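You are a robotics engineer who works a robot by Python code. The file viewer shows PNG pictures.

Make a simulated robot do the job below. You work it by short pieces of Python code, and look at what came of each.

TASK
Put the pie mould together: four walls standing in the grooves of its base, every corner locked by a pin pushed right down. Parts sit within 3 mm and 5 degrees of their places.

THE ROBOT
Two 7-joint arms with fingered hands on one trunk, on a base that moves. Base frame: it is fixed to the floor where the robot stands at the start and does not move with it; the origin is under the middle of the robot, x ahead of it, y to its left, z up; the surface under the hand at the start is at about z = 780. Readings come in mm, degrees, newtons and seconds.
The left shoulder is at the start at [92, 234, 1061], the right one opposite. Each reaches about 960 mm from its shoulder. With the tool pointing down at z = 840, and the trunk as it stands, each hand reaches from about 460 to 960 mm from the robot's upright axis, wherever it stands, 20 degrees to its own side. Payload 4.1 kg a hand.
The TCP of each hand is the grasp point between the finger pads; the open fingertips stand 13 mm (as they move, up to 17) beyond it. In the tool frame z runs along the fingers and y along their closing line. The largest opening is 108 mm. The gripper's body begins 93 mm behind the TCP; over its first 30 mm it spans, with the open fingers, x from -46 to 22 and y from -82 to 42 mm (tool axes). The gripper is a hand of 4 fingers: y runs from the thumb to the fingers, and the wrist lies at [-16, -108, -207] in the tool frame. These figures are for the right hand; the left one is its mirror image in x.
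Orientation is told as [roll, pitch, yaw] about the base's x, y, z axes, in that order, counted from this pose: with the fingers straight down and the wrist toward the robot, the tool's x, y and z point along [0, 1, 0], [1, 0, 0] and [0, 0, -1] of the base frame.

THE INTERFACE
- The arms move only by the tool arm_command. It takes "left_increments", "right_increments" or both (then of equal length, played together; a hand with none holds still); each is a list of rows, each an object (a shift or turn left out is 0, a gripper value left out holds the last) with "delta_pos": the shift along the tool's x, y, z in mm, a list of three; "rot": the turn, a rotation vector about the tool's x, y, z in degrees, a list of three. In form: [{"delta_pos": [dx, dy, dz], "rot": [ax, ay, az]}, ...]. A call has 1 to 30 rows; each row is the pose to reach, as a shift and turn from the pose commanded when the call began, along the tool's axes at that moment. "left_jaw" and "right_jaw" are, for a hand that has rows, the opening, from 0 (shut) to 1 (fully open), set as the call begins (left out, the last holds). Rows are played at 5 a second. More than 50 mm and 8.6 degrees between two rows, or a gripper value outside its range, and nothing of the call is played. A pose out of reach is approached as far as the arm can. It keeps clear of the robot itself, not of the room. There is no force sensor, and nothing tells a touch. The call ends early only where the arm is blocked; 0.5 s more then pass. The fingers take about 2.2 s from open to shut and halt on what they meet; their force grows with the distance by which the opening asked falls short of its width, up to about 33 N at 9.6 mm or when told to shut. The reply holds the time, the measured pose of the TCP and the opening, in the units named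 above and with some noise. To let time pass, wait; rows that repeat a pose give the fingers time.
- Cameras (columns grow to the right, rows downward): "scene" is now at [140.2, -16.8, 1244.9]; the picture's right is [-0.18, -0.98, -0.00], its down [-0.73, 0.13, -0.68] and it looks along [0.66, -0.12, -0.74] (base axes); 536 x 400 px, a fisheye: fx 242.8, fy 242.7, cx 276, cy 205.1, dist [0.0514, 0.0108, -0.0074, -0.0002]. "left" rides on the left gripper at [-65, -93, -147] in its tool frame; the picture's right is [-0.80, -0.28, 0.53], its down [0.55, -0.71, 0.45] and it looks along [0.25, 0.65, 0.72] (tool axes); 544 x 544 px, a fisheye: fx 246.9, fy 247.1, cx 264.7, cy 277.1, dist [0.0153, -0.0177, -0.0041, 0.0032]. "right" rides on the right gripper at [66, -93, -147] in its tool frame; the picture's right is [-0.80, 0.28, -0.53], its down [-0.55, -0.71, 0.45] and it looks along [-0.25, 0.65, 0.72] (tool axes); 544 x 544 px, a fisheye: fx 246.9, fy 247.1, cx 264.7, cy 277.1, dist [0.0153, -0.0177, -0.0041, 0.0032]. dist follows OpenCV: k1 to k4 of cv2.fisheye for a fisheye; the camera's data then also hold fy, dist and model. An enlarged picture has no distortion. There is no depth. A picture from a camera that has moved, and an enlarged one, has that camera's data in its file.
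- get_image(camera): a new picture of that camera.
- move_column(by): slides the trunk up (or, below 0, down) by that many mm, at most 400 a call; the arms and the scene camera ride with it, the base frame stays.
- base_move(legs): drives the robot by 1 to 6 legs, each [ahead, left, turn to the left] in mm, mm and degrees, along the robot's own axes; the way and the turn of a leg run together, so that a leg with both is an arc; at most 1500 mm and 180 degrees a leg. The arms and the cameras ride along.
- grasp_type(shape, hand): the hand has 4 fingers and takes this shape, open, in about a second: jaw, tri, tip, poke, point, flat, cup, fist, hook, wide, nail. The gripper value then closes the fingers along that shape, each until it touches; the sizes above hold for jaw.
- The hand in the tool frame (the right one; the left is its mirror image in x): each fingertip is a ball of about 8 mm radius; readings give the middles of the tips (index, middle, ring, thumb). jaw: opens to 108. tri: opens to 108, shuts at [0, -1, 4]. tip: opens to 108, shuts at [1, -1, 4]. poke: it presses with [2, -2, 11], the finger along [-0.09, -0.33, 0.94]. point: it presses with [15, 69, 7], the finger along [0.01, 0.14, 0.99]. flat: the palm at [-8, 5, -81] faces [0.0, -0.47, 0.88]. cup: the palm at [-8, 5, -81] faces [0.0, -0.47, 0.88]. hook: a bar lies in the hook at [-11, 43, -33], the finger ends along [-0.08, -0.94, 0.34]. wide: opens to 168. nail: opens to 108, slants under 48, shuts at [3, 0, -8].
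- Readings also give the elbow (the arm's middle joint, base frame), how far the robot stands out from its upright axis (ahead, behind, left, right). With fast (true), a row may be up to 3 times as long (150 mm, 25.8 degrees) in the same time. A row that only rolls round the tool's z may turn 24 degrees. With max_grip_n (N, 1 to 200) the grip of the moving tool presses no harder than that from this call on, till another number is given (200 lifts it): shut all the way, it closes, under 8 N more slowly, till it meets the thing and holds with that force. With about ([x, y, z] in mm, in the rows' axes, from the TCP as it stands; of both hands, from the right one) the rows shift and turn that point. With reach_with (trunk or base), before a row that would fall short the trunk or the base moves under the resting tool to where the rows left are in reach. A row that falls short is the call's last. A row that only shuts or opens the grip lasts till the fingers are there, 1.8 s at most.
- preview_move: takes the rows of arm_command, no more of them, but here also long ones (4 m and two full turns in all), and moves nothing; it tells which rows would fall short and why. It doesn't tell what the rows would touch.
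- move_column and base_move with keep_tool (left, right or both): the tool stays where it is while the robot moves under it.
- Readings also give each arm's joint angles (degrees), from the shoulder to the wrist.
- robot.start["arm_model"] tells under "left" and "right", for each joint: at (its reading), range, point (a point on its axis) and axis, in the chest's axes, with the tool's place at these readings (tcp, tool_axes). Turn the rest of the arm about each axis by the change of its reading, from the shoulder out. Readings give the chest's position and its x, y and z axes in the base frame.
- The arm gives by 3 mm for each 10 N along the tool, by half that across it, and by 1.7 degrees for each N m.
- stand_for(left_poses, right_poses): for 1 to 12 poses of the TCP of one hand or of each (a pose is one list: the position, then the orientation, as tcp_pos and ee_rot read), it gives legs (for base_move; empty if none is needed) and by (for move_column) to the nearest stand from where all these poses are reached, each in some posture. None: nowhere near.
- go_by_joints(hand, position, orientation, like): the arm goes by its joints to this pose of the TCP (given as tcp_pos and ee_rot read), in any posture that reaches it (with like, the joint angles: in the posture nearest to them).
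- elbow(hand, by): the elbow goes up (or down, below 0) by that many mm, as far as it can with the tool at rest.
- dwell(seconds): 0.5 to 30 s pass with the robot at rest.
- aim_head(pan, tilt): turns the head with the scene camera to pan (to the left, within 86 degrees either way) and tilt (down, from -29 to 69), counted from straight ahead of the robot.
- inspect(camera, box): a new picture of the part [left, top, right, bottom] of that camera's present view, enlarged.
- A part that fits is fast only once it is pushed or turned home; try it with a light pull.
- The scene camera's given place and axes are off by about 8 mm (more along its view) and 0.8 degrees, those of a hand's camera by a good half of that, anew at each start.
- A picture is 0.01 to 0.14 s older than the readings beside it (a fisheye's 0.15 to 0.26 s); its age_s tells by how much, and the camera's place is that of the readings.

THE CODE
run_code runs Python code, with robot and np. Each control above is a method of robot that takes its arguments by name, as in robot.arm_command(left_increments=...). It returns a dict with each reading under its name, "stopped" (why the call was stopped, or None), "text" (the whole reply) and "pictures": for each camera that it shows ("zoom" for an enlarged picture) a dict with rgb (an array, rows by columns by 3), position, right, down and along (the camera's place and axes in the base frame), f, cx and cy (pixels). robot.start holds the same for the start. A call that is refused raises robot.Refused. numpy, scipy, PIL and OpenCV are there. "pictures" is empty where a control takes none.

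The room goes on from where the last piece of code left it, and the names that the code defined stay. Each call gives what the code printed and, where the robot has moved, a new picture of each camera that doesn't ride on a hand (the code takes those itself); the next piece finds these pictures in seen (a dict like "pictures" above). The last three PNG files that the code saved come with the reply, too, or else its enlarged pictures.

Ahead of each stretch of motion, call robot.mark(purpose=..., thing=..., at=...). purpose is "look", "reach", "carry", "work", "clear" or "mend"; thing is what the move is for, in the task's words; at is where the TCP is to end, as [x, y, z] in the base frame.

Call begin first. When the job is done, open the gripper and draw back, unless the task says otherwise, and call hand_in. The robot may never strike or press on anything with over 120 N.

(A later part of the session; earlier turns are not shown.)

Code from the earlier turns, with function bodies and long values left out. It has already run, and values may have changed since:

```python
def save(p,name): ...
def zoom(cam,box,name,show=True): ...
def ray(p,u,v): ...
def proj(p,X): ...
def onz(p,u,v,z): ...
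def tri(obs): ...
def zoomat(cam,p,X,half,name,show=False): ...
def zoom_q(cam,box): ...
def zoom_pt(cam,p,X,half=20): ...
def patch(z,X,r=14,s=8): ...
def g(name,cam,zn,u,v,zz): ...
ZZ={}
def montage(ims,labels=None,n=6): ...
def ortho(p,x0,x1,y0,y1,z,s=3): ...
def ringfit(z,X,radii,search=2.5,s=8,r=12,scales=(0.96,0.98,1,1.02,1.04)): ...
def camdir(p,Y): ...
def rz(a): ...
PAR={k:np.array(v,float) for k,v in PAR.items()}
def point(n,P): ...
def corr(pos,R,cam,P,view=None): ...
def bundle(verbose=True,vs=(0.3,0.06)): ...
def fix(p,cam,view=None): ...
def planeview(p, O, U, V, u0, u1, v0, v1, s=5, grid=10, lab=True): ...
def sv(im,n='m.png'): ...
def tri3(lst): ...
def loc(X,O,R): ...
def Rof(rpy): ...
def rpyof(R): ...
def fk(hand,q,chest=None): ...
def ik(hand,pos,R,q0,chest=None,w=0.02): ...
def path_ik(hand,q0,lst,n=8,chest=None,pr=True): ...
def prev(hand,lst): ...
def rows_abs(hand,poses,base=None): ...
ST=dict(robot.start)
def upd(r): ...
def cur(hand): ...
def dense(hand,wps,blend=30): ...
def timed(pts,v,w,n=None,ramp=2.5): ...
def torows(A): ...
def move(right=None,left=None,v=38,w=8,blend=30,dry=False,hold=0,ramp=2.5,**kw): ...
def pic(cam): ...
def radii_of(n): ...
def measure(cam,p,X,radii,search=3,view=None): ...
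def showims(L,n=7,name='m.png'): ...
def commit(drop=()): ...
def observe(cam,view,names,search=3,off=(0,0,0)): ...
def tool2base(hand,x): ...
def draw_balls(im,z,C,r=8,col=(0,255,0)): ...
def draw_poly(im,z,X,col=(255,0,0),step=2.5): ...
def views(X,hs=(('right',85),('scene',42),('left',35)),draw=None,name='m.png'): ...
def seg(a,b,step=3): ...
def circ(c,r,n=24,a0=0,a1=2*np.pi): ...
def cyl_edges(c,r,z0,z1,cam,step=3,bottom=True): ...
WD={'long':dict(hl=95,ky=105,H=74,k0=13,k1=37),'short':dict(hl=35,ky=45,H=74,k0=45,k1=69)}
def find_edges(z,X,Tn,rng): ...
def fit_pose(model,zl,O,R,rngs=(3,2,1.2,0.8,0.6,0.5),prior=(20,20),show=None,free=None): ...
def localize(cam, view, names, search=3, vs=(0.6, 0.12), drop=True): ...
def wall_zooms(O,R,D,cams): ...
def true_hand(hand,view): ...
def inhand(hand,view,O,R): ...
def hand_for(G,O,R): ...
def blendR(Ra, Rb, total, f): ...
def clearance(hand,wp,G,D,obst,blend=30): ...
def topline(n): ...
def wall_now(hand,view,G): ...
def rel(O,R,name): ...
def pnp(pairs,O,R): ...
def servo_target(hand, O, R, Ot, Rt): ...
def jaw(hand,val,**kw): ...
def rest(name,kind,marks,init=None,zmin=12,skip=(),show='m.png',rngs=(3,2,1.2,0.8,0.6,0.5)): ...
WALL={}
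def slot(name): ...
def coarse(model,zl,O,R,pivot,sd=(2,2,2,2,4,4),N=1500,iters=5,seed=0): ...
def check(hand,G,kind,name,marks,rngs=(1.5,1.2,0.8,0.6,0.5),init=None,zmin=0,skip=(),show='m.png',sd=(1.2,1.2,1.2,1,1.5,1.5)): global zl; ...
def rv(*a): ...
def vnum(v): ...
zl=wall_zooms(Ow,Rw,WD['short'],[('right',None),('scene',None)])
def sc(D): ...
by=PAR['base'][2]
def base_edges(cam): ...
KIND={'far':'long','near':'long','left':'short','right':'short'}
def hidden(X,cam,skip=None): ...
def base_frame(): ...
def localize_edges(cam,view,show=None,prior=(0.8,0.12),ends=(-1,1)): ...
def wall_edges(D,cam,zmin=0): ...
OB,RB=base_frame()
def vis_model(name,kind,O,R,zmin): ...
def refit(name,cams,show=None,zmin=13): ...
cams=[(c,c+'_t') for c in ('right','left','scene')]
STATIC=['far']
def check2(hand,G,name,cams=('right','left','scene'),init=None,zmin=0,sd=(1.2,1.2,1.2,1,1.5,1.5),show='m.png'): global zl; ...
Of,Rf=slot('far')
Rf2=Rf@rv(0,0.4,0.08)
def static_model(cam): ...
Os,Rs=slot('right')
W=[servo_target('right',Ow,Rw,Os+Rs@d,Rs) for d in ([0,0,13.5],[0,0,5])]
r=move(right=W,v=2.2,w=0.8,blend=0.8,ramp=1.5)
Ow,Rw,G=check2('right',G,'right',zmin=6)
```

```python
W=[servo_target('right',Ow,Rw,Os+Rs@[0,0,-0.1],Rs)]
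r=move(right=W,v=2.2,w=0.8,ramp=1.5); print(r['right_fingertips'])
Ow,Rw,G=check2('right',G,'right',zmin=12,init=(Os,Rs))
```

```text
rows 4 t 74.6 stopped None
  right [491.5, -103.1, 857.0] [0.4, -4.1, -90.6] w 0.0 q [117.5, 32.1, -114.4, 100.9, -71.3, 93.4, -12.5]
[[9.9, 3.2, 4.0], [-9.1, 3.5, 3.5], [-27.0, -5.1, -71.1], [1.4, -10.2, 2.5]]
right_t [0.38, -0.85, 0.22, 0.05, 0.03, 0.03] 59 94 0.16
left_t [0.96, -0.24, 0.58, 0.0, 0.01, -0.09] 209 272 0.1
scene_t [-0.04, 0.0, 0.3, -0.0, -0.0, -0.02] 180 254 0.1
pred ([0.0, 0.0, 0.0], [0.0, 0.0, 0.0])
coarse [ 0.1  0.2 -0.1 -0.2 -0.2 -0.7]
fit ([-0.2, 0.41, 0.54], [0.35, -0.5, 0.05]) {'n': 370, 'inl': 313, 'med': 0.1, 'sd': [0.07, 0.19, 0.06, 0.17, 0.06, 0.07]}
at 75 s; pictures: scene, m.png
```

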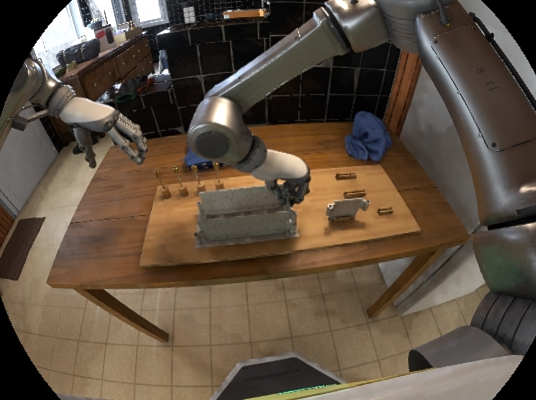

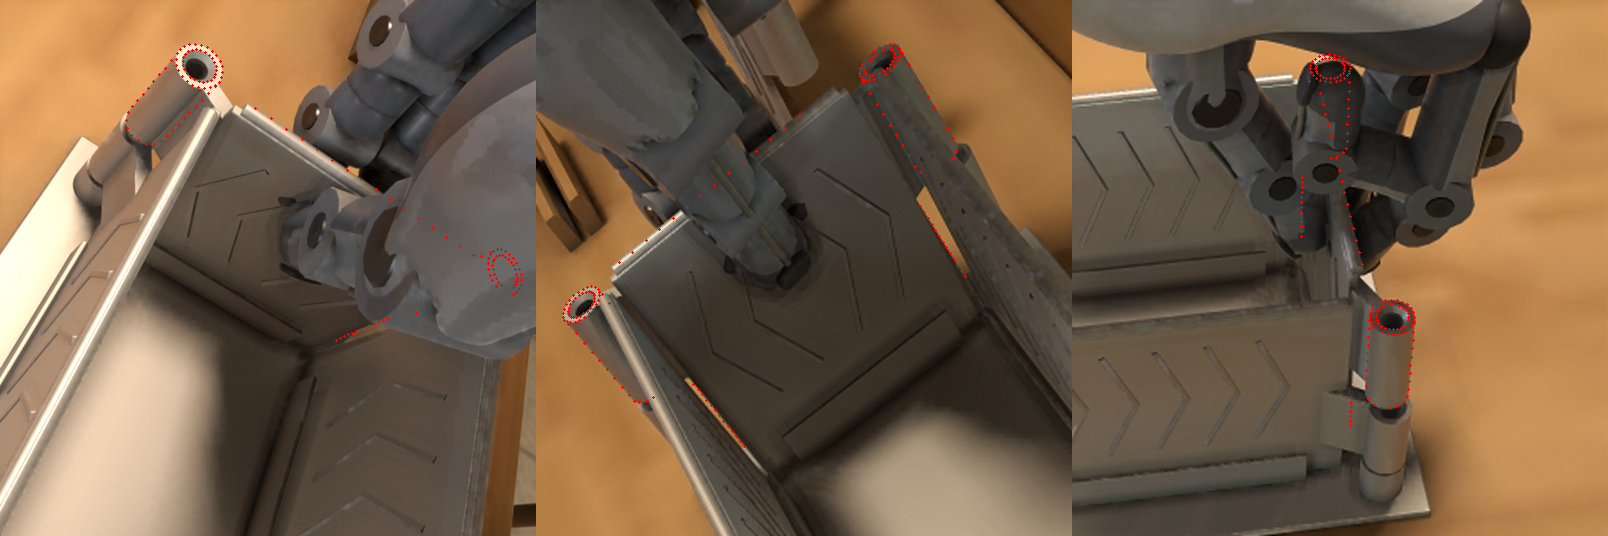

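```python
ps=fix(robot.start['pictures']['scene'],'scene','scene0')
for uv in ((402,312),(420,290),(388,330)): print('floor',onz(ps,*uv,0))
for uv in ((468,240),(393,123),(47,284)): print('table',onz(ps,*uv,780))
z=zoom_q('scene',[350,200,536,386]); sv(z['rgb'],'m1.png')
p,R=cur('right')
for yaw,pos in ((-183,(560,-380,960)),(-213,(560,-370,960)),(-228,(560,-370,960))):
    wp=[(p+[0,0,65],R),((p+pos)/2*[1,1,0]+[0,0,950],Rof([0,0,(yaw-91)/2])),(pos,[0,0,yaw])]
    print(yaw); move(right=wp,dry=True)
    out=path_ik('right',ST['right_joint angles'],[(wp[0][0],rpyof(R)),(wp[1][0],[0,0,(yaw-91)/2]),(pos,[0,0,yaw])],pr=False); print(out[-1][0].round(0),np.round(fk('right',out[-1][0])[2][3:],0).tolist())
```

```text
floor [ 337.7 -739.6    0. ]
floor [ 421.8 -911.9    0. ]
floor [ 271.2 -620.4    0. ]
table [ 324.1 -570.8  780. ]
table [ 910.4 -665.4  780. ]
table [398.2 537.7 780. ]
-183
16 rows: every row is in reach
right fingertips at the last pose, as now bent (base frame): [[557.0, -390.0, 955.0], [558.0, -371.0, 955.0], [567.0, -354.0, 1030.0], [570.0, -382.0, 956.0]]
[ 113.   64. -130.   69.  -42.  109.   11.] [[354.0, -456.0, 1237.0], [464.0, -464.0, 1226.0], [669.0, -370.0, 1167.0], [636.0, -368.0, 1123.0]]
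-213
20 rows: every row is in reach
right fingertips at the last pose, as now bent (base frame): [[553.0, -377.0, 955.0], [563.0, -361.0, 955.0], [580.0, -351.0, 1030.0], [568.0, -376.0, 956.0]]
[ 113.   68. -132.   70.  -28.  101.   36.] [[337.0, -478.0, 1233.0], [445.0, -493.0, 1218.0], [660.0, -415.0, 1167.0], [632.0, -397.0, 1123.0]]
-228
22 rows: every row is in reach
right fingertips at the last pose, as now bent (base frame): [[552.0, -375.0, 955.0], [566.0, -362.0, 955.0], [584.0, -356.0, 1030.0], [566.0, -378.0, 956.0]]
[ 114.   72. -134.   73.  -23.   94.   48.] [[320.0, -493.0, 1234.0], [427.0, -511.0, 1216.0], [644.0, -440.0, 1167.0], [622.0, -415.0, 1123.0]]
at 75 s; pictures: scene, m1.png
```

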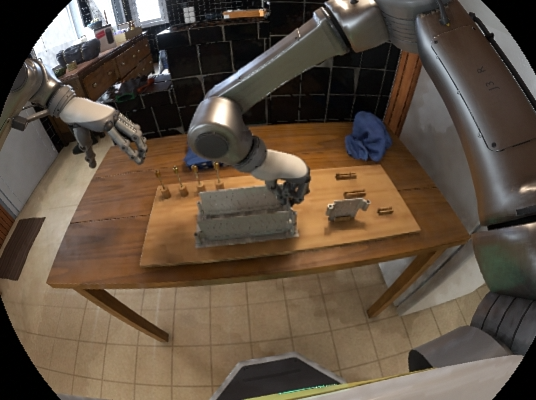

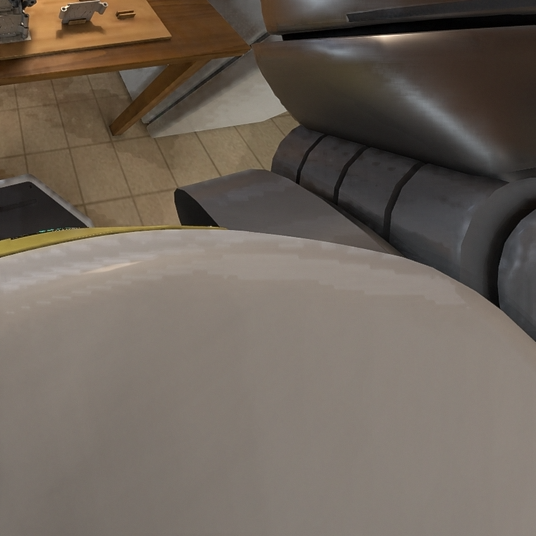

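```python
def prev2(right,left):
    n=len(right); left=left+[left[-1]]*(n-len(left))
    try:
        r=robot.preview_move(right_increments=rows_abs('right',[(p,Rof(e)) for p,e in right]),left_increments=rows_abs('left',[(p,Rof(e)) for p,e in left]))
        return r['text'].split('\n')[0]
    except robot.Refused as ex: return 'REF '+str(ex)
Lp=[([560,390,960],[0,0,-93])]
sc_=[([492,-104,920],[0,-4,-91]),([462,-232,920],[0,0,-3]),([462,-232,855],[0,0,-3]),([462,-232,960],[0,0,-3]),([480,-70,960],[0,0,-48]),([503,105,960],[0,-5,-93]),([503,95,855],[0,-5,-93])]
print('c',prev2(sc_,Lp))
cor={'FL':((548,98),(-25,)),'FR':((537,-111),(-115,19)),'NR':((447,-107),(-71,-205)),'NL':((458,103),(-161,))}
for n,(xy,yaws) in cor.items():
    for yaw in yaws:
        y0=max(min(yaw,-3),-45)
        s=[([492,-104,980],[0,0,-91]),([621,100,980],[0,0,y0]),([621,100,880],[0,0,y0]),([621,100,980],[0,0,y0]),([560,0,980],[0,0,(y0+yaw)/2]),([*xy,970],[0,0,yaw]),([*xy,875],[0,0,yaw])]
        print(n,yaw,prev2(s,Lp)[:260])
for yaw in (-3,-25,-70,-161):
    print('p0',yaw,prev2([([492,-104,980],[0,0,-91]),([626,198,980],[0,0,yaw]),([626,198,880],[0,0,yaw])],Lp)[:260])
```

```text
c every row is in reach
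FL -25 every row is in reach
FR -115 every row is in reach
FR 19 every row is in reach
NR -71 every row is in reach
NR -205 every row is in reach
NL -161 every row is in reach
p0 -3 every row is in reach
p0 -25 every row is in reach
p0 -70 right hand would fall short: row 2, 3 (row 2: the arm would meet the robot's body; short by 59.0 mm and 4.0 degrees; no clear posture reaches the last pose from here; it does with the base 100.0 mm ahead and 0.0 to the left; it does with the tool turned by [28
p0 -161 right hand would fall short: row 2, 3 (row 2: the arm would meet the robot's body; short by 127.0 mm and 27.0 degrees; no clear posture reaches the last pose from here; it does with the base 141.0 mm ahead and 141.0 to the left; with reach_with the robot looks
at 75 s; pictures: scene
```

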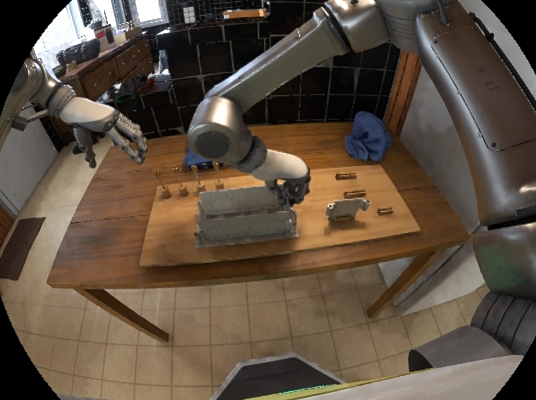

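```python
c=PAR['c']; Rc=rz(c[2]); Oc=np.r_[c[:2],0]; gc=Oc+Rc@[12,0,855]
p,R=cur('right')
robot.mark(purpose='clear',thing='short wall (right groove)',at=[float(p[0]),float(p[1]),915.])
jaw('right',0.3)
p,R=cur('right')
wp=[(p+[0,2,62],R),(gc+[0,0,66],[0,0,c[2]-8]),(gc+[0,0,42],[0,0,c[2]])]
wl=[([560,390,960],[0,0,-93])]
move(right=wp,left=wl,dry=True,blend=[22,25])
robot.mark(purpose='reach',thing='short wall (left groove)',at=gc.round(1).tolist())
r=move(right=wp,left=wl,blend=[22,25],v=30)
WALL['right']=(Ow,Rw)
Ow,Rw,_=check2(None,None,'right',zmin=12,init=(Os,Rs@rv(0,2,0)),sd=(1,1,.5,.5,2.5,1),show='m1.png'); WALL['right']=(Ow,Rw)
pr=pic('right'); pl=pic('left'); sv(np.hstack([pl['rgb'],pr['rgb']]))
```

```text
jaw 76.2 [491.4, -103.1, 857.2] [0.4, -4.0, -90.6] 33.4 [[11.1, 22.6, 3.4], [-9.0, 23.9, 3.8], [-26.5, -7.7, -60.6], [-1.6, -24.8, 2.5]]
15 rows: every row is in reach
left fingertips at the last pose, as now bent (base frame): [[548.0, 328.0, 957.0], [567.0, 326.0, 957.0], [585.0, 326.0, 961.0], [570.0, 449.0, 959.0]]
right fingertips at the last pose, as now bent (base frame): [[490.0, -224.0, 892.0], [489.0, -243.0, 892.0], [456.0, -260.0, 956.0], [440.0, -234.0, 894.0]]
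rows 16 t 80.0 stopped None
  right [464.6, -232.9, 897.4] [0.1, 0.1, -3.0] w 33.8 q [122.1, 82.1, -114.8, 136.9, -111.4, 60.2, -91.8]
  left [561.0, 390.0, 960.5] [0.3, 0.1, -93.3] w 107.5 q [50.7, 75.1, -18.9, 96.9, 121.8, -98.6, -52.3]
right_t [0.15, 0.72, -0.04, -0.08, 0.03, -0.02] 105 125 0.05
left_t [-0.2, 0.36, -0.33, -0.02, -0.02, 0.01] 171 214 0.05
scene_t [-0.06, -0.03, 0.26, 0.0, 0.0, -0.02] 173 230 0.11
pred ([0.0, 0.0, 0.0], [0.0, 2.0, 0.0])
coarse [ 1.9  0.1 -1.  -0.2  2.5 -0.1]
fit ([-0.32, -0.14, -0.57], [-0.09, 3.93, -0.09]) {'n': 515, 'inl': 372, 'med': 0.14, 'sd': [0.07, 0.1, 0.05, 0.1, 0.06, 0.04]}
at 80 s; pictures: scene, m1.png, m.png
```

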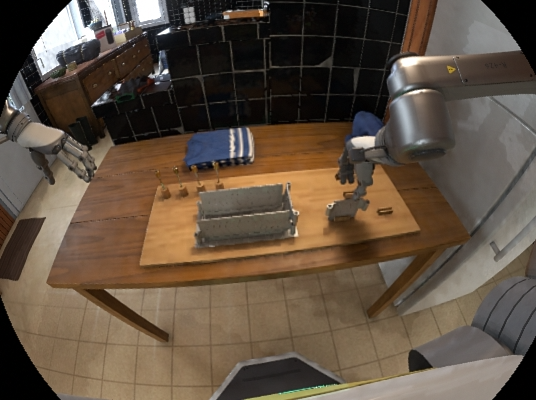

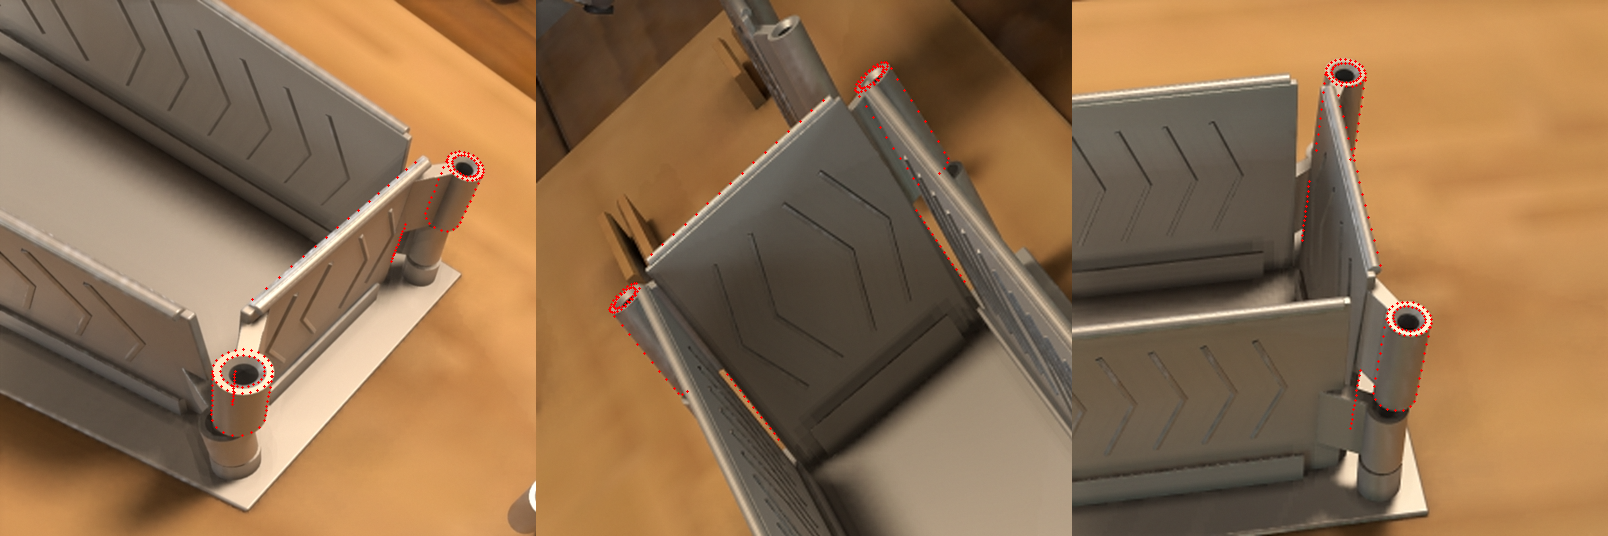

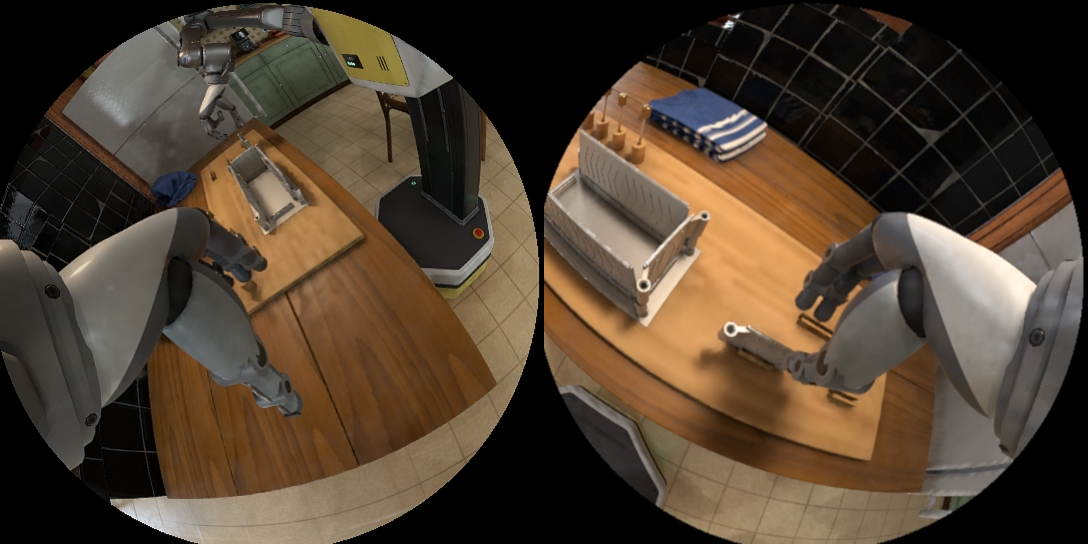

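```python
r=move(right=[(gc,[0,0,c[2]])],v=13)
jaw('right',0)
Os,Rs=slot('left')
Rt=Rof([0,-4,by-90]); Pt=Os+Rs@[9,0,46+61]
p,R=cur('right')
wp=[(p+[0,0,104],R),((p+Pt)/2*[1,1,0]+[0,0,962],Rof([0,-2,by-45])),(Pt*[1,1,0]+[0,3,958],Rof([0,-4,by-88])),(Pt,Rt)]
move(right=wp,dry=True,v=32,blend=[22,60,22])
move(right=wp+[(Os+Rs@[2,0,61],Rt)],dry=True,v=32,blend=[22,60,22,10])
zs=views(Oc+[0,0,850],hs=(('right',80),('scene',32),('left',22)))
```

```text
rows 6 t 81.4 stopped None
  right [464.4, -232.9, 854.1] [0.2, 0.1, -3.0] w 33.8 q [115.4, 78.6, -114.6, 138.3, -120.3, 60.1, -84.2]
jaw 83.5 [464.3, -232.9, 854.3] [0.2, 0.0, -3.0] 2.1 [[9.2, 5.6, 4.3], [-9.9, 6.1, 3.8], [-26.5, -7.7, -60.6], [-0.2, -13.3, 3.2]]
18 rows: every row is in reach
right fingertips at the last pose, as now bent (base frame): [[512.0, 96.0, 897.0], [493.0, 96.0, 897.0], [477.0, 116.0, 959.0], [504.0, 115.0, 896.0]]
20 rows: every row is in reach
right fingertips at the last pose, as now bent (base frame): [[512.0, 89.0, 851.0], [493.0, 89.0, 851.0], [477.0, 109.0, 913.0], [504.0, 108.0, 850.0]]
at 84 s; pictures: scene, m.png
```

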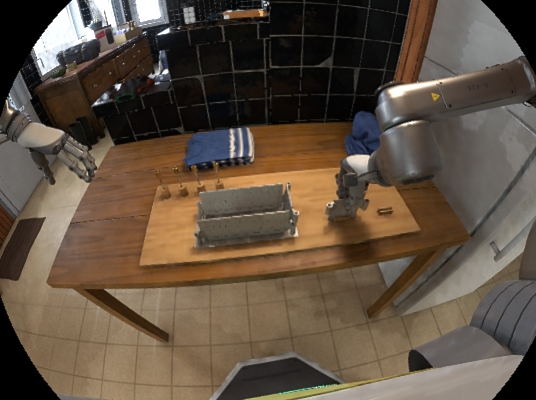

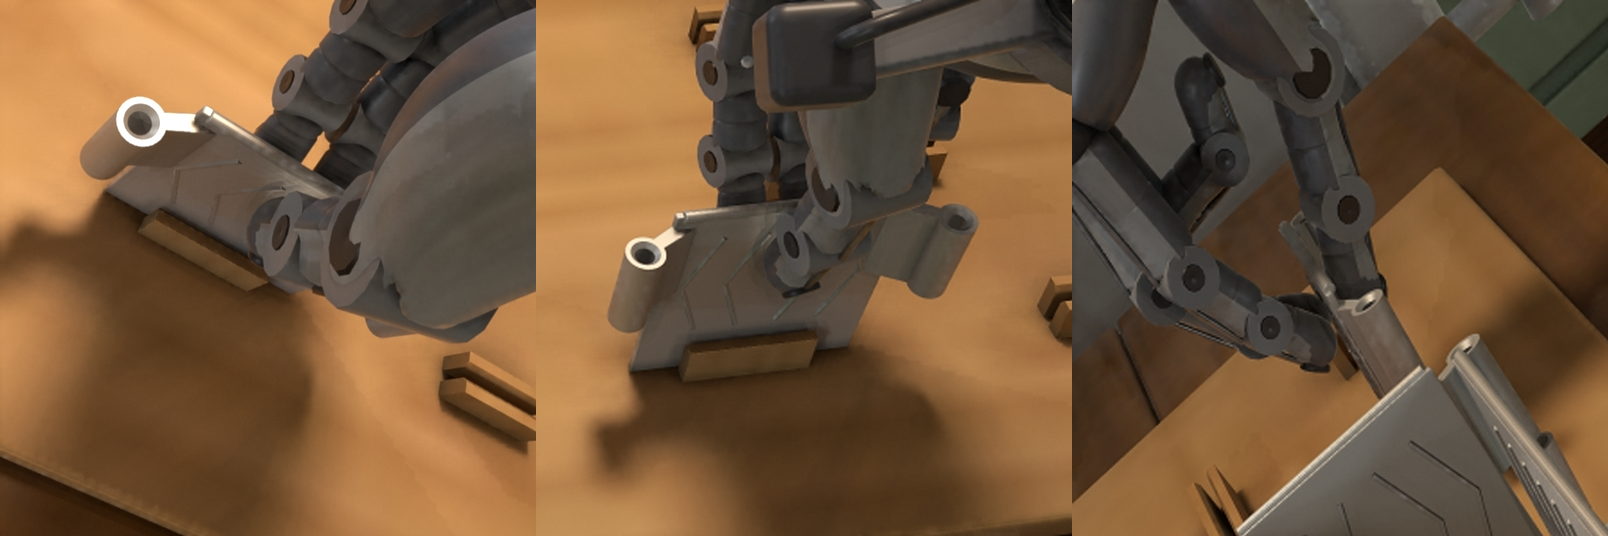

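```python
r=robot.preview_move(right_increments=[dict(delta_pos=[0,0,0])]); print(r['text'])
zs=views(Oc+[0,0,850],hs=(('right',60),('scene',24),('left',16)))
```

```text
every row is in reach
right fingertips at the last pose, as now bent (base frame): [[471.0, -224.0, 850.0], [471.0, -243.0, 850.0], [456.0, -259.0, 914.0], [452.0, -232.0, 851.0]]
at 84 s; pictures: scene, m.png
```

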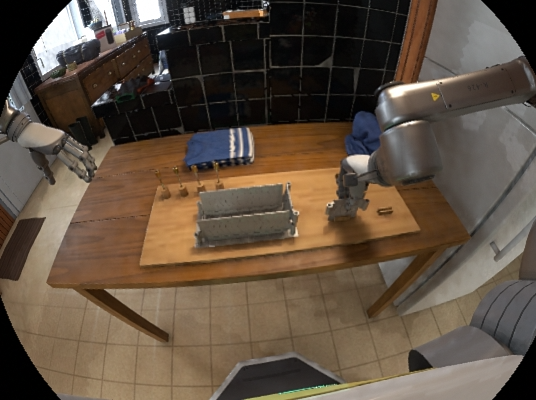

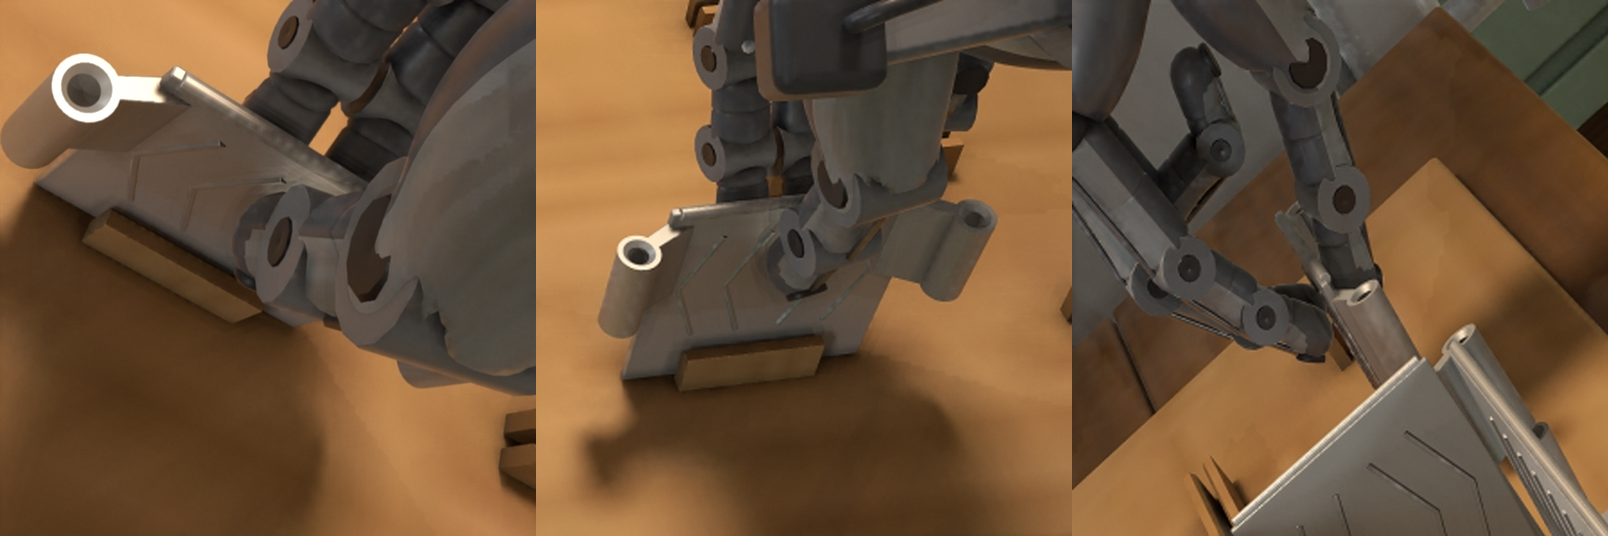

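```python
robot.mark(purpose='carry',thing='short wall (left groove)',at=(Os+[0,0,61]).round(1).tolist())
A=timed(dense('right',[(p+[0,0,45],R)]),12,8)
r=upd(robot.arm_command(right_increments=torows([np.zeros(6)]*2+list(A))))
print(r['right_tcp_pos'],r['right_width'],r['right_fingertips'])
zs=views(Oc+[0,0,880],hs=(('right',80),('scene',32),('left',22)))
```

```text
[464.8, -232.2, 898.9] 0.0 [[7.0, 6.4, 2.9], [-8.8, 2.3, 3.2], [-26.7, -3.9, -71.3], [1.3, -7.0, 1.7]]
at 86 s; pictures: scene, m.png
```

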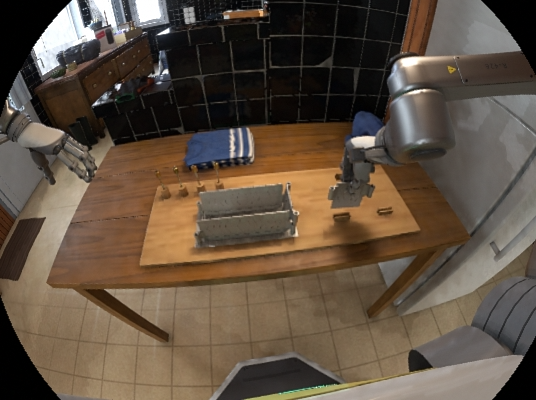

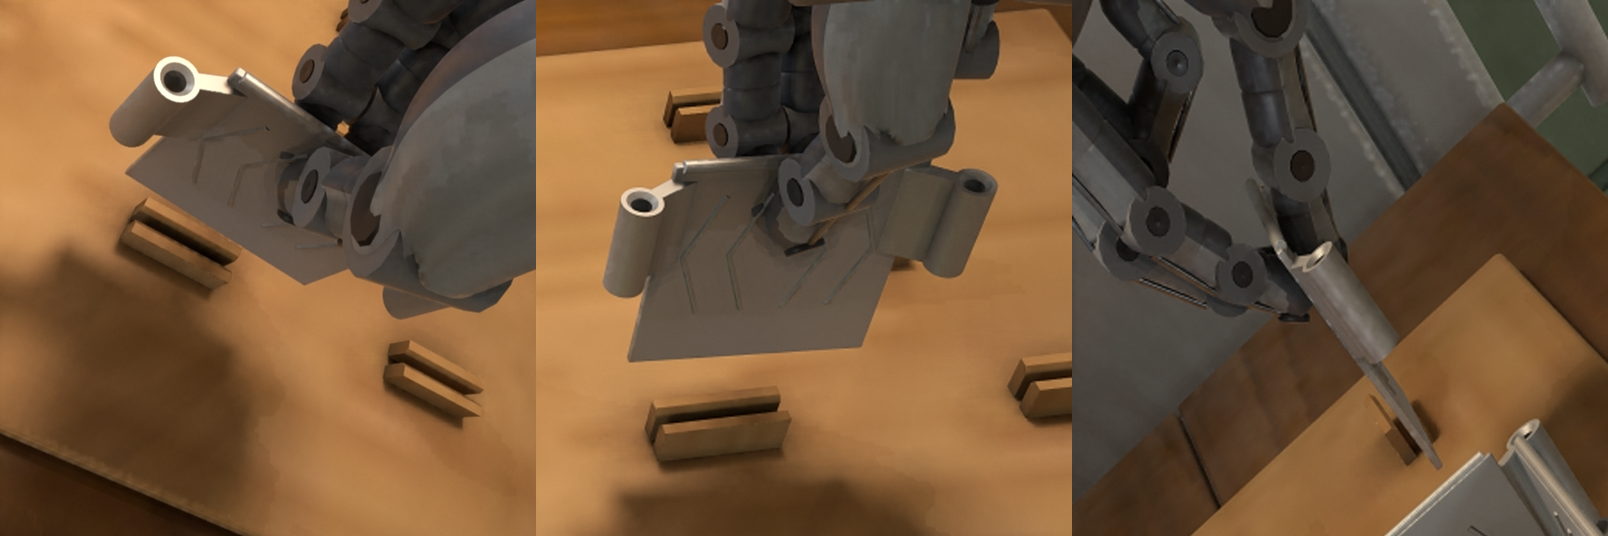

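```python
G0=(np.array([0,-4,61.]),Rof([0,-3,by-90]).T@Rs)
P,Rh=cur('right')
Ow,Rw,G=check2('right',G0,'left',init=(P+Rh@G0[0],Rh@G0[1]),sd=(2,2,2,1.5,4,5))
print(G[0],np.round(G[1],3).tolist())
Pt,Rt=hand_for(G,Os+Rs@[7,0,42],Rs); print(Pt,rpyof(Rt))
p,R=cur('right'); e1=rpyof(Rt)
wp=[(p+[0,0,62],R),((p+Pt)/2*[1,1,0]+[0,0,962],Rof(e1/2)),(Pt*[1,1,0]+[0,3,958],Rof(e1+[0,0,4])),(Pt,Rt)]
move(right=wp,dry=True,v=32,blend=[22,60,22])
print(clearance('right',wp,G,WD['short'],{n:WALL[n][0]+seg([0,-WD[KIND[n]]['hl'],76],[0,WD[KIND[n]]['hl'],76],1)[0]@WALL[n][1].T for n in WALL},[22,60,22]))
```

```text
right_t [1.08, 1.15, 0.2, -0.1, 0.11, -0.05] 110 130 0.05
left_t [-0.0, 0.29, 0.06, -0.06, -0.0, -0.01] 166 227 0.06
scene_t [-0.01, -0.02, 0.17, -0.0, 0.0, -0.01] 167 218 0.1
pred ([-326.4, 24.74, 43.22], [2.28, -2.59, 89.97])
coarse [ 0.1  0.3 -1.2 -0.2  0.7 -2.9]
fit ([-325.86, 24.24, 42.67], [1.11, -2.14, 87.16]) {'n': 516, 'inl': 410, 'med': 0.11, 'sd': [0.05, 0.07, 0.06, 0.06, 0.05, 0.05]}
[ 2.7 -2.9 61.6] [[0.048, -0.999, -0.011], [-0.998, -0.048, 0.034], [-0.034, 0.01, -0.999]]
[500.9  99.  898.3] [ -0.6  -1.9 -90.2]
17 rows: every row is in reach
right fingertips at the last pose, as now bent (base frame): [[507.0, 93.0, 894.0], [492.0, 96.0, 894.0], [474.0, 105.0, 968.0], [502.0, 106.0, 895.0]]
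{'far': np.float64(12.9), 'near': np.float64(13.2), 'right': np.float64(29.9)}
at 86 s; pictures: scene, m.png
```

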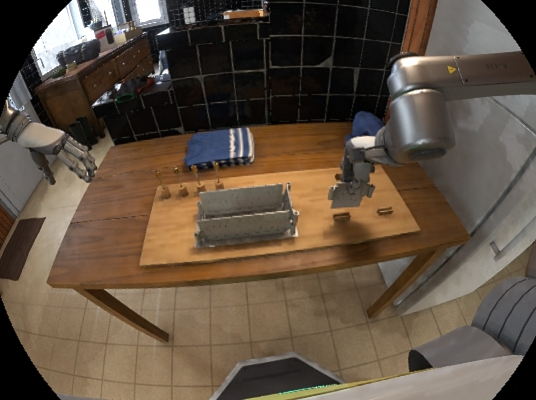

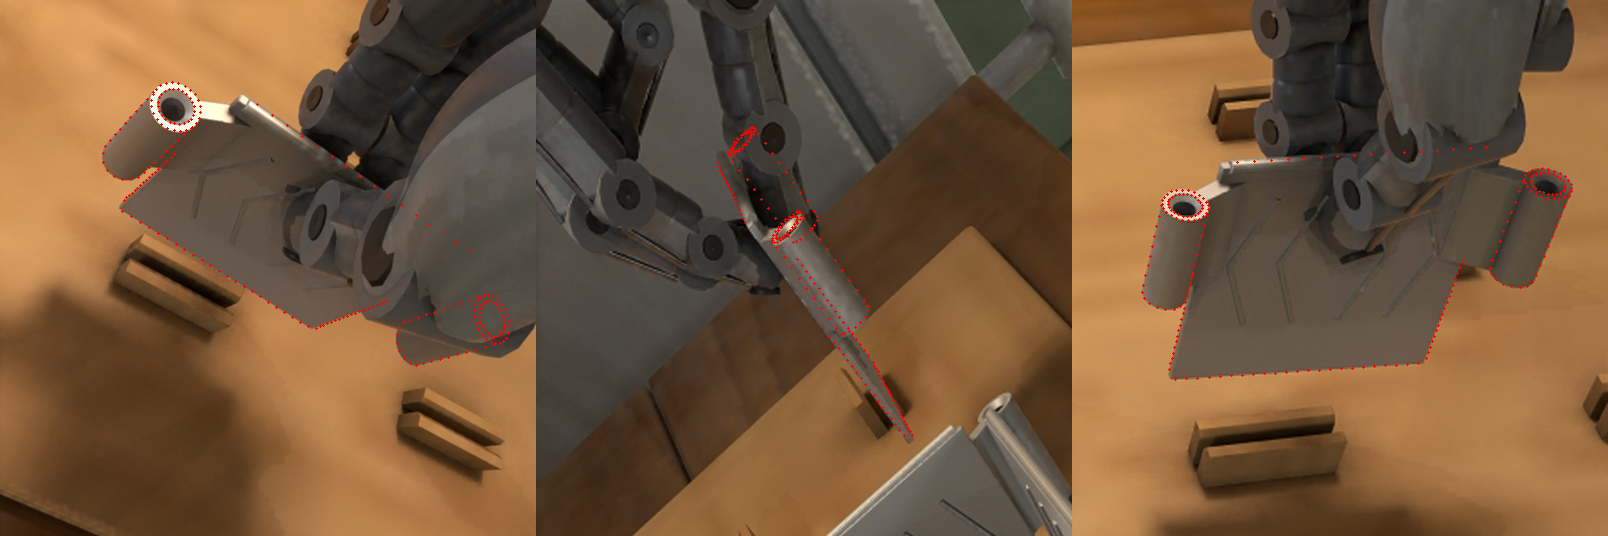

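```python
Pt,Rt=hand_for(G,Os+Rs@[9,0,44],Rs)
wp=[(p+[0,0,62],R),((p+Pt)/2*[1,1,0]+[0,0,962],Rof(e1/2)),(Pt*[1,1,0]+[0,5,958],Rof(e1+[0,0,3])),(Pt,Rt)]
r=move(right=wp,v=30,blend=[22,60,20],ramp=3); print(r['right_fingertips'],r['right_elbow'])
Ow,Rw,G=check2('right',G,'left',sd=(1.5,1.5,1.5,1,2,2))
```

```text
rows 18 t 89.9 stopped None
  right [498.4, 100.7, 901.1] [-0.6, -2.2, -90.0] w 0.0 q [125.1, 7.4, -111.8, 69.3, -55.0, 100.7, -21.8]
[[10.1, 5.5, 2.9], [-8.7, 2.5, 4.3], [-26.7, -3.9, -71.3], [1.1, -7.9, 1.9]] [398.6, -79.2, 1243.3]
right_t [-0.34, 0.63, -0.74, 0.02, -0.02, -0.09] 186 266 0.14
left_t [0.09, 0.58, 0.07, -0.07, -0.01, -0.01] 149 209 0.1
scene_t [-0.05, -0.01, 0.13, -0.0, -0.0, -0.01] 165 219 0.1
pred ([9.24, 2.47, 44.81], [-0.02, 0.25, 0.3])
coarse [ 0.2 -0.1  0.4  0.4 -5.1 -2.8]
fit ([14.92, 2.91, 45.7], [0.68, -5.11, -2.42]) {'n': 505, 'inl': 398, 'med': 0.11, 'sd': [0.05, 0.05, 0.05, 0.06, 0.05, 0.06]}
at 90 s; pictures: scene, m.png
```

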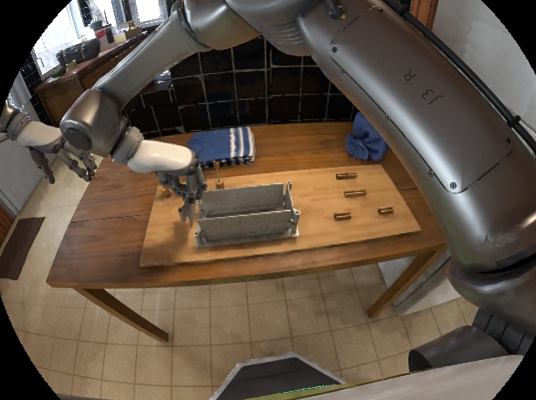

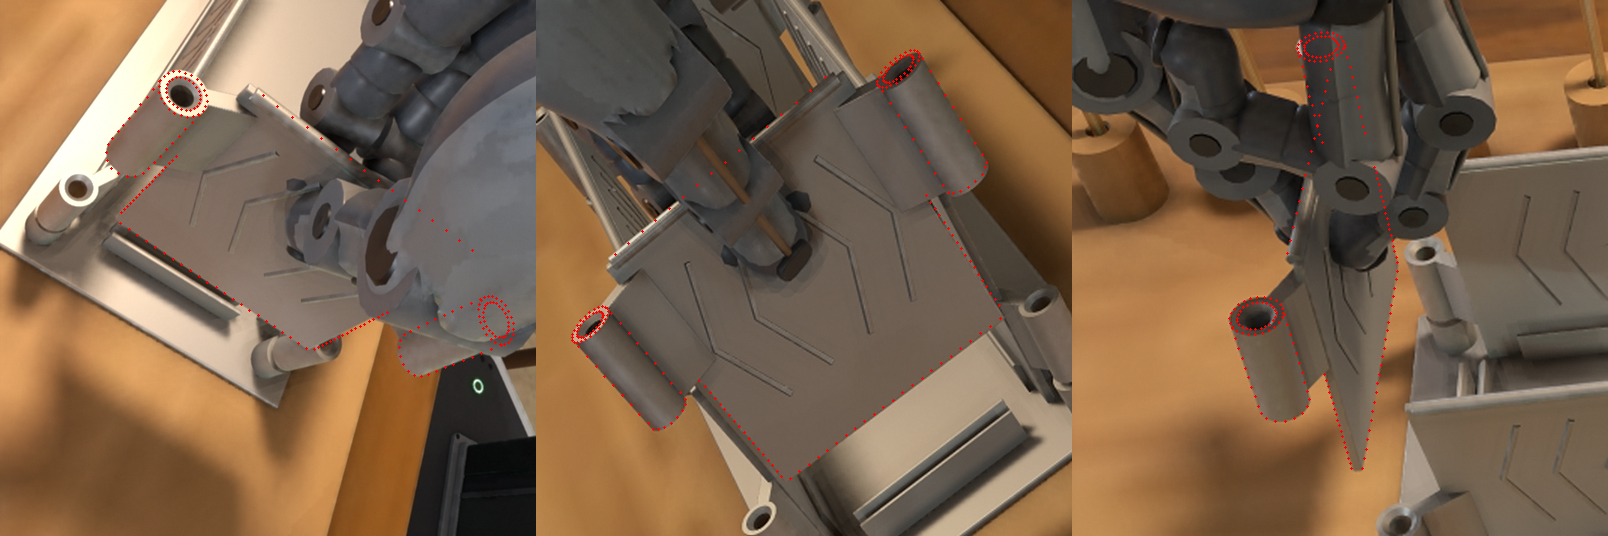

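```python
W=[servo_target('right',Ow,Rw,Os+Rs@d,Rs) for d in ([2.5,0,41],[0.5,0,14.5])]
move(right=W,v=7,w=2,blend=6,dry=True)
r=move(right=W,v=7,w=2,blend=6); print(r['right_fingertips'])
Ow,Rw,G=check2('right',G,'left')
```

```text
9 rows: every row is in reach
right fingertips at the last pose, as now bent (base frame): [[513.0, 87.0, 866.0], [494.0, 88.0, 865.0], [476.0, 103.0, 939.0], [503.0, 99.0, 865.0]]
rows 9 t 92.2 stopped None
  right [502.7, 91.8, 869.1] [-0.5, -7.5, -87.6] w 0.0 q [123.1, 3.6, -114.4, 67.9, -57.8, 101.7, -23.0]
[[10.1, 5.5, 2.9], [-9.4, 2.6, 3.0], [-26.7, -3.9, -71.3], [1.1, -7.9, 1.9]]
right_t [1.37, 0.47, 0.49, 0.05, 0.12, 0.0] 163 203 0.09
left_t [-0.04, 0.41, -0.28, -0.02, -0.03, -0.0] 129 207 0.15
scene_t [-0.06, 0.0, 0.09, 0.0, -0.01, 0.01] 129 174 0.11
pred ([-1.09, -0.49, 13.87], [0.2, 0.3, -0.14])
coarse [ 1.  -0.1 -0.7  0.  -0.1  0.1]
fit ([0.51, -1.13, 13.78], [-0.27, 0.07, 0.27]) {'n': 503, 'inl': 382, 'med': 0.11, 'sd': [0.06, 0.07, 0.05, 0.07, 0.05, 0.06]}
at 92 s; pictures: scene, m.png
```

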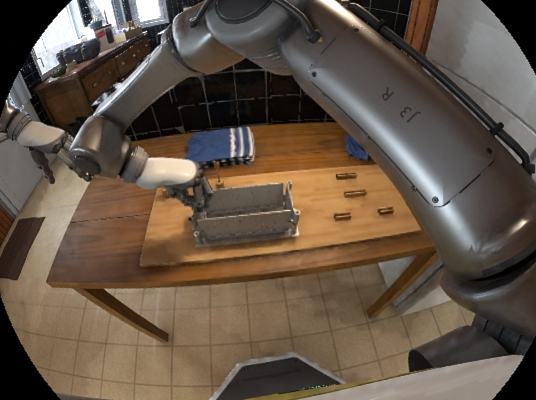

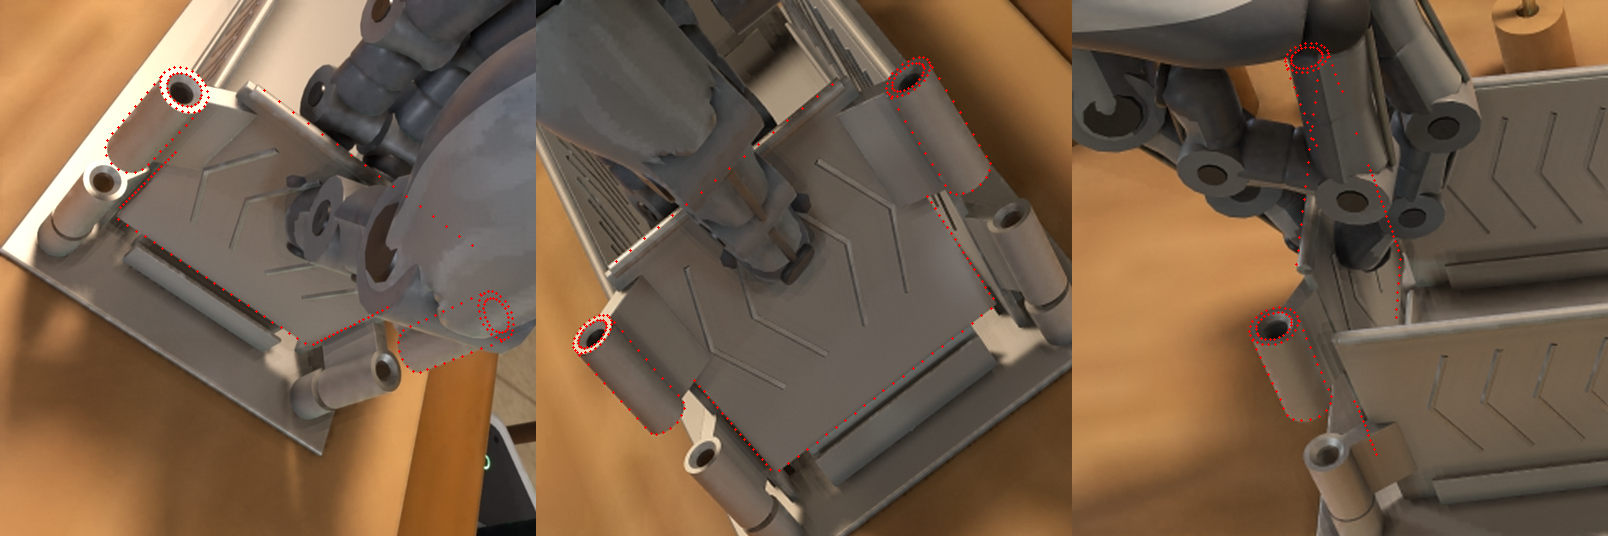

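```python
W=[servo_target('right',Ow,Rw,Os+Rs@d,Rs) for d in ([0,0,12.5],[0,0,2])]
r=move(right=W,v=2.4,w=0.8,blend=0.8,ramp=1.5); print(r['right_fingertips'])
Ow,Rw,G=check2('right',G,'left',zmin=10)
```

```text
rows 7 t 94.1 stopped None
  right [502.7, 90.1, 856.4] [-0.7, -7.4, -87.9] w 0.0 q [122.1, 3.2, -114.6, 68.2, -58.1, 100.8, -22.1]
[[10.1, 5.5, 2.9], [-9.2, 3.0, 4.2], [-26.7, -3.9, -71.3], [1.1, -7.9, 1.9]]
right_t [-0.32, -0.15, -0.3, 0.07, -0.01, 0.02] 150 220 0.11
left_t [-0.16, 0.05, 0.08, -0.06, -0.01, 0.0] 136 211 0.15
scene_t [-0.05, 0.04, 0.13, -0.01, -0.0, 0.0] 114 154 0.11
pred ([-0.26, -3.32, 0.74], [-0.16, -0.08, 0.02])
coarse [-0.7  2.7  1.  -0.3 -0.5  0.3]
fit ([-0.09, -0.51, 1.63], [-0.22, -1.01, 0.03]) {'n': 412, 'inl': 261, 'med': 0.16, 'sd': [0.07, 0.2, 0.06, 0.18, 0.06, 0.08]}
at 94 s; pictures: scene, m.png
```

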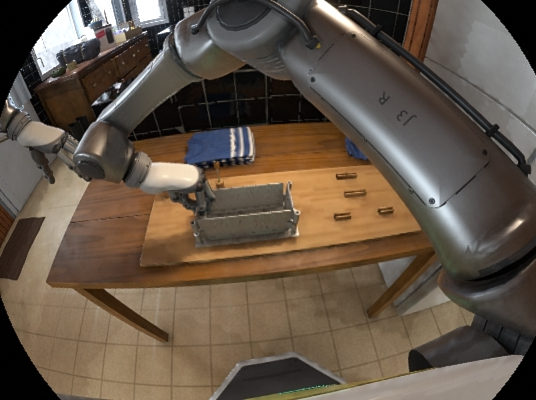

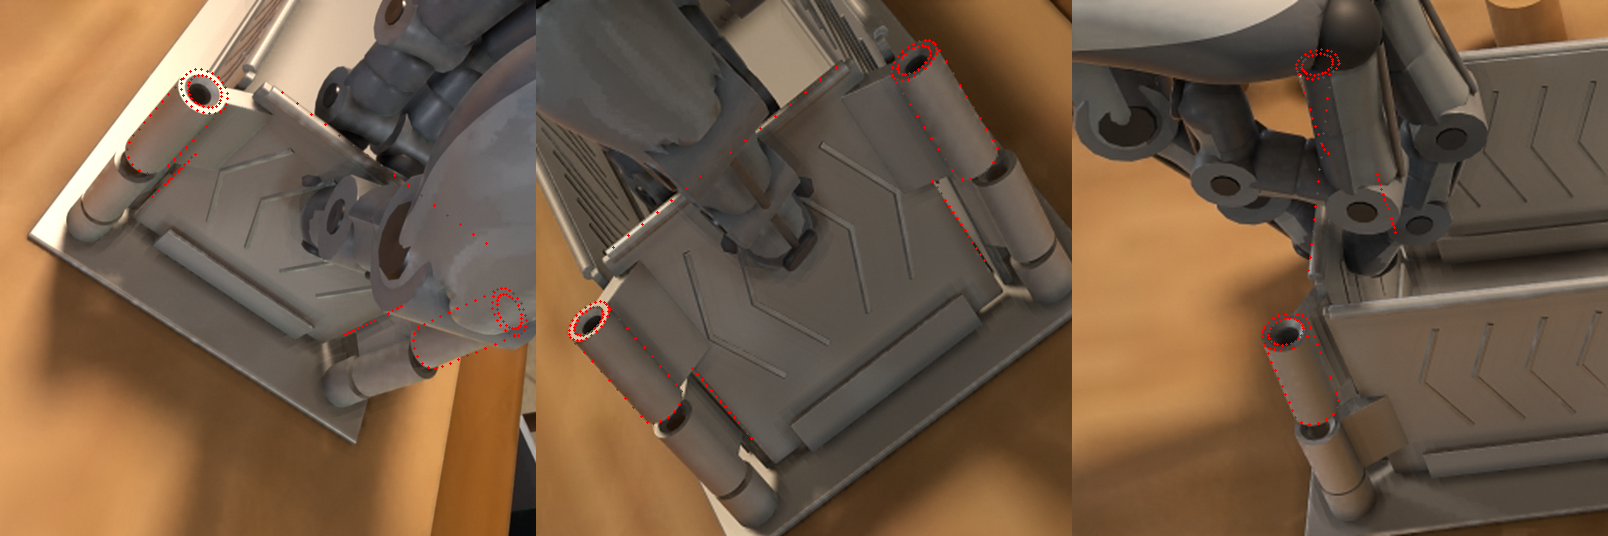

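```python
localize_edges('right','right_t',show='m1.png',prior=(1.2,0.15))
O2,R2,_=check2(None,None,'left',cams=('left','scene'),init=(Ow,Rw),zmin=10,sd=None)
```

```text
right_t [0.06, -0.34, -0.65, 0.04, -0.06, -0.02] 149 227 0.12
left_t [-0.09, 0.19, -0.12, -0.05, -0.02, -0.01] 130 209 0.13
scene_t [-0.04, 0.04, 0.12, -0.01, -0.0, 0.01] 111 148 0.1
pred ([-0.09, -0.51, 1.63], [-0.22, -1.01, 0.03])
fit ([0.42, -0.58, 1.66], [-0.29, -1.37, 0.09]) {'n': 285, 'inl': 220, 'med': 0.1, 'sd': [0.08, 0.27, 0.07, 0.24, 0.07, 0.1]}
at 94 s; pictures: m1.png, m.png
```

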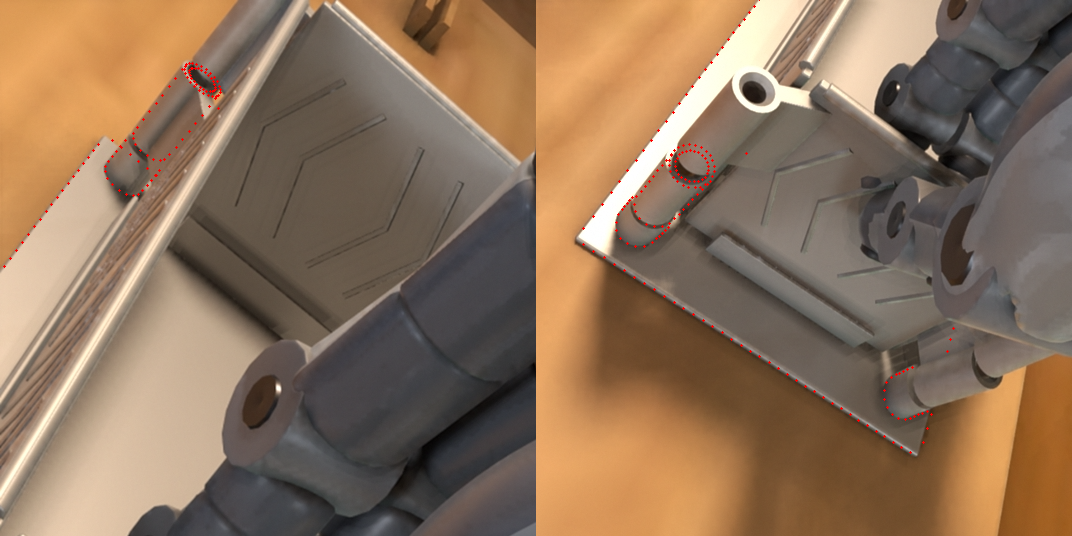

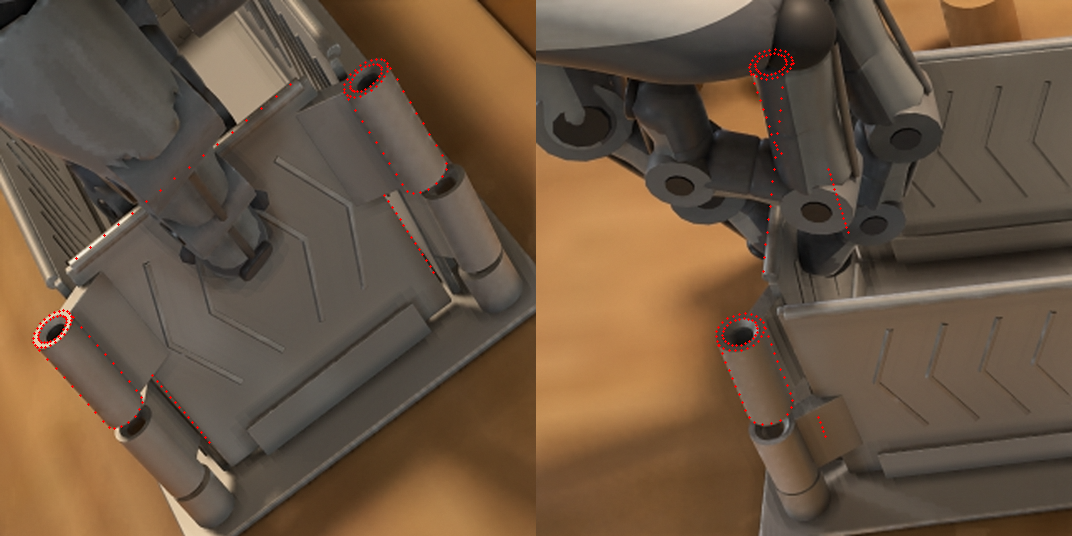

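```python
p,R=cur('right')
r=move(right=[(p+Rs@[0,0.45,-1.6],R)],v=1.5,ramp=1); print(r['right_fingertips'])
Ow,Rw,_=check2(None,None,'left',cams=('left','scene'),init=(O2+Rs@[0,.4,-1.5],R2),zmin=12,sd=None,show='m1.png')
ims=[]
for i in (3,2):
    n=f'p{i}'; X=point(n,PAR); z_=fix(ZZ[(n,'scene')],'scene','scene0'); d_=X-z_['position']; d_[2]=0; d_/=np.linalg.norm(d_)
    ims.append(planeview(z_,X*[1,1,0],np.cross(d_,[0,0,1]),[0,0,1],-25,25,790,895,s=7,grid=5))
sv(np.hstack(ims))
for n,cam,uv in (('p3','scene',None),):
    pass
```

```text
rows 3 t 95.2 stopped None
  right [503.0, 90.0, 856.0] [-0.7, -7.4, -87.9] w 0.0 q [122.0, 3.1, -114.7, 68.1, -58.1, 100.8, -22.0]
[[10.1, 5.5, 2.9], [-8.5, 2.7, 2.9], [-26.7, -3.9, -71.3], [1.1, -7.9, 1.9]]
left_t [0.02, 0.31, -0.12, -0.03, -0.04, -0.03] 127 195 0.11
scene_t [-0.04, -0.01, 0.12, 0.0, 0.0, 0.0] 126 158 0.1
pred ([0.42, -0.18, 0.16], [-0.29, -1.37, 0.09])
fit ([0.55, -0.18, 0.02], [-0.08, -1.0, -0.02]) {'n': 287, 'inl': 226, 'med': 0.1, 'sd': [0.09, 0.2, 0.07, 0.18, 0.07, 0.1]}
at 95 s; pictures: scene, m1.png, m.png
```

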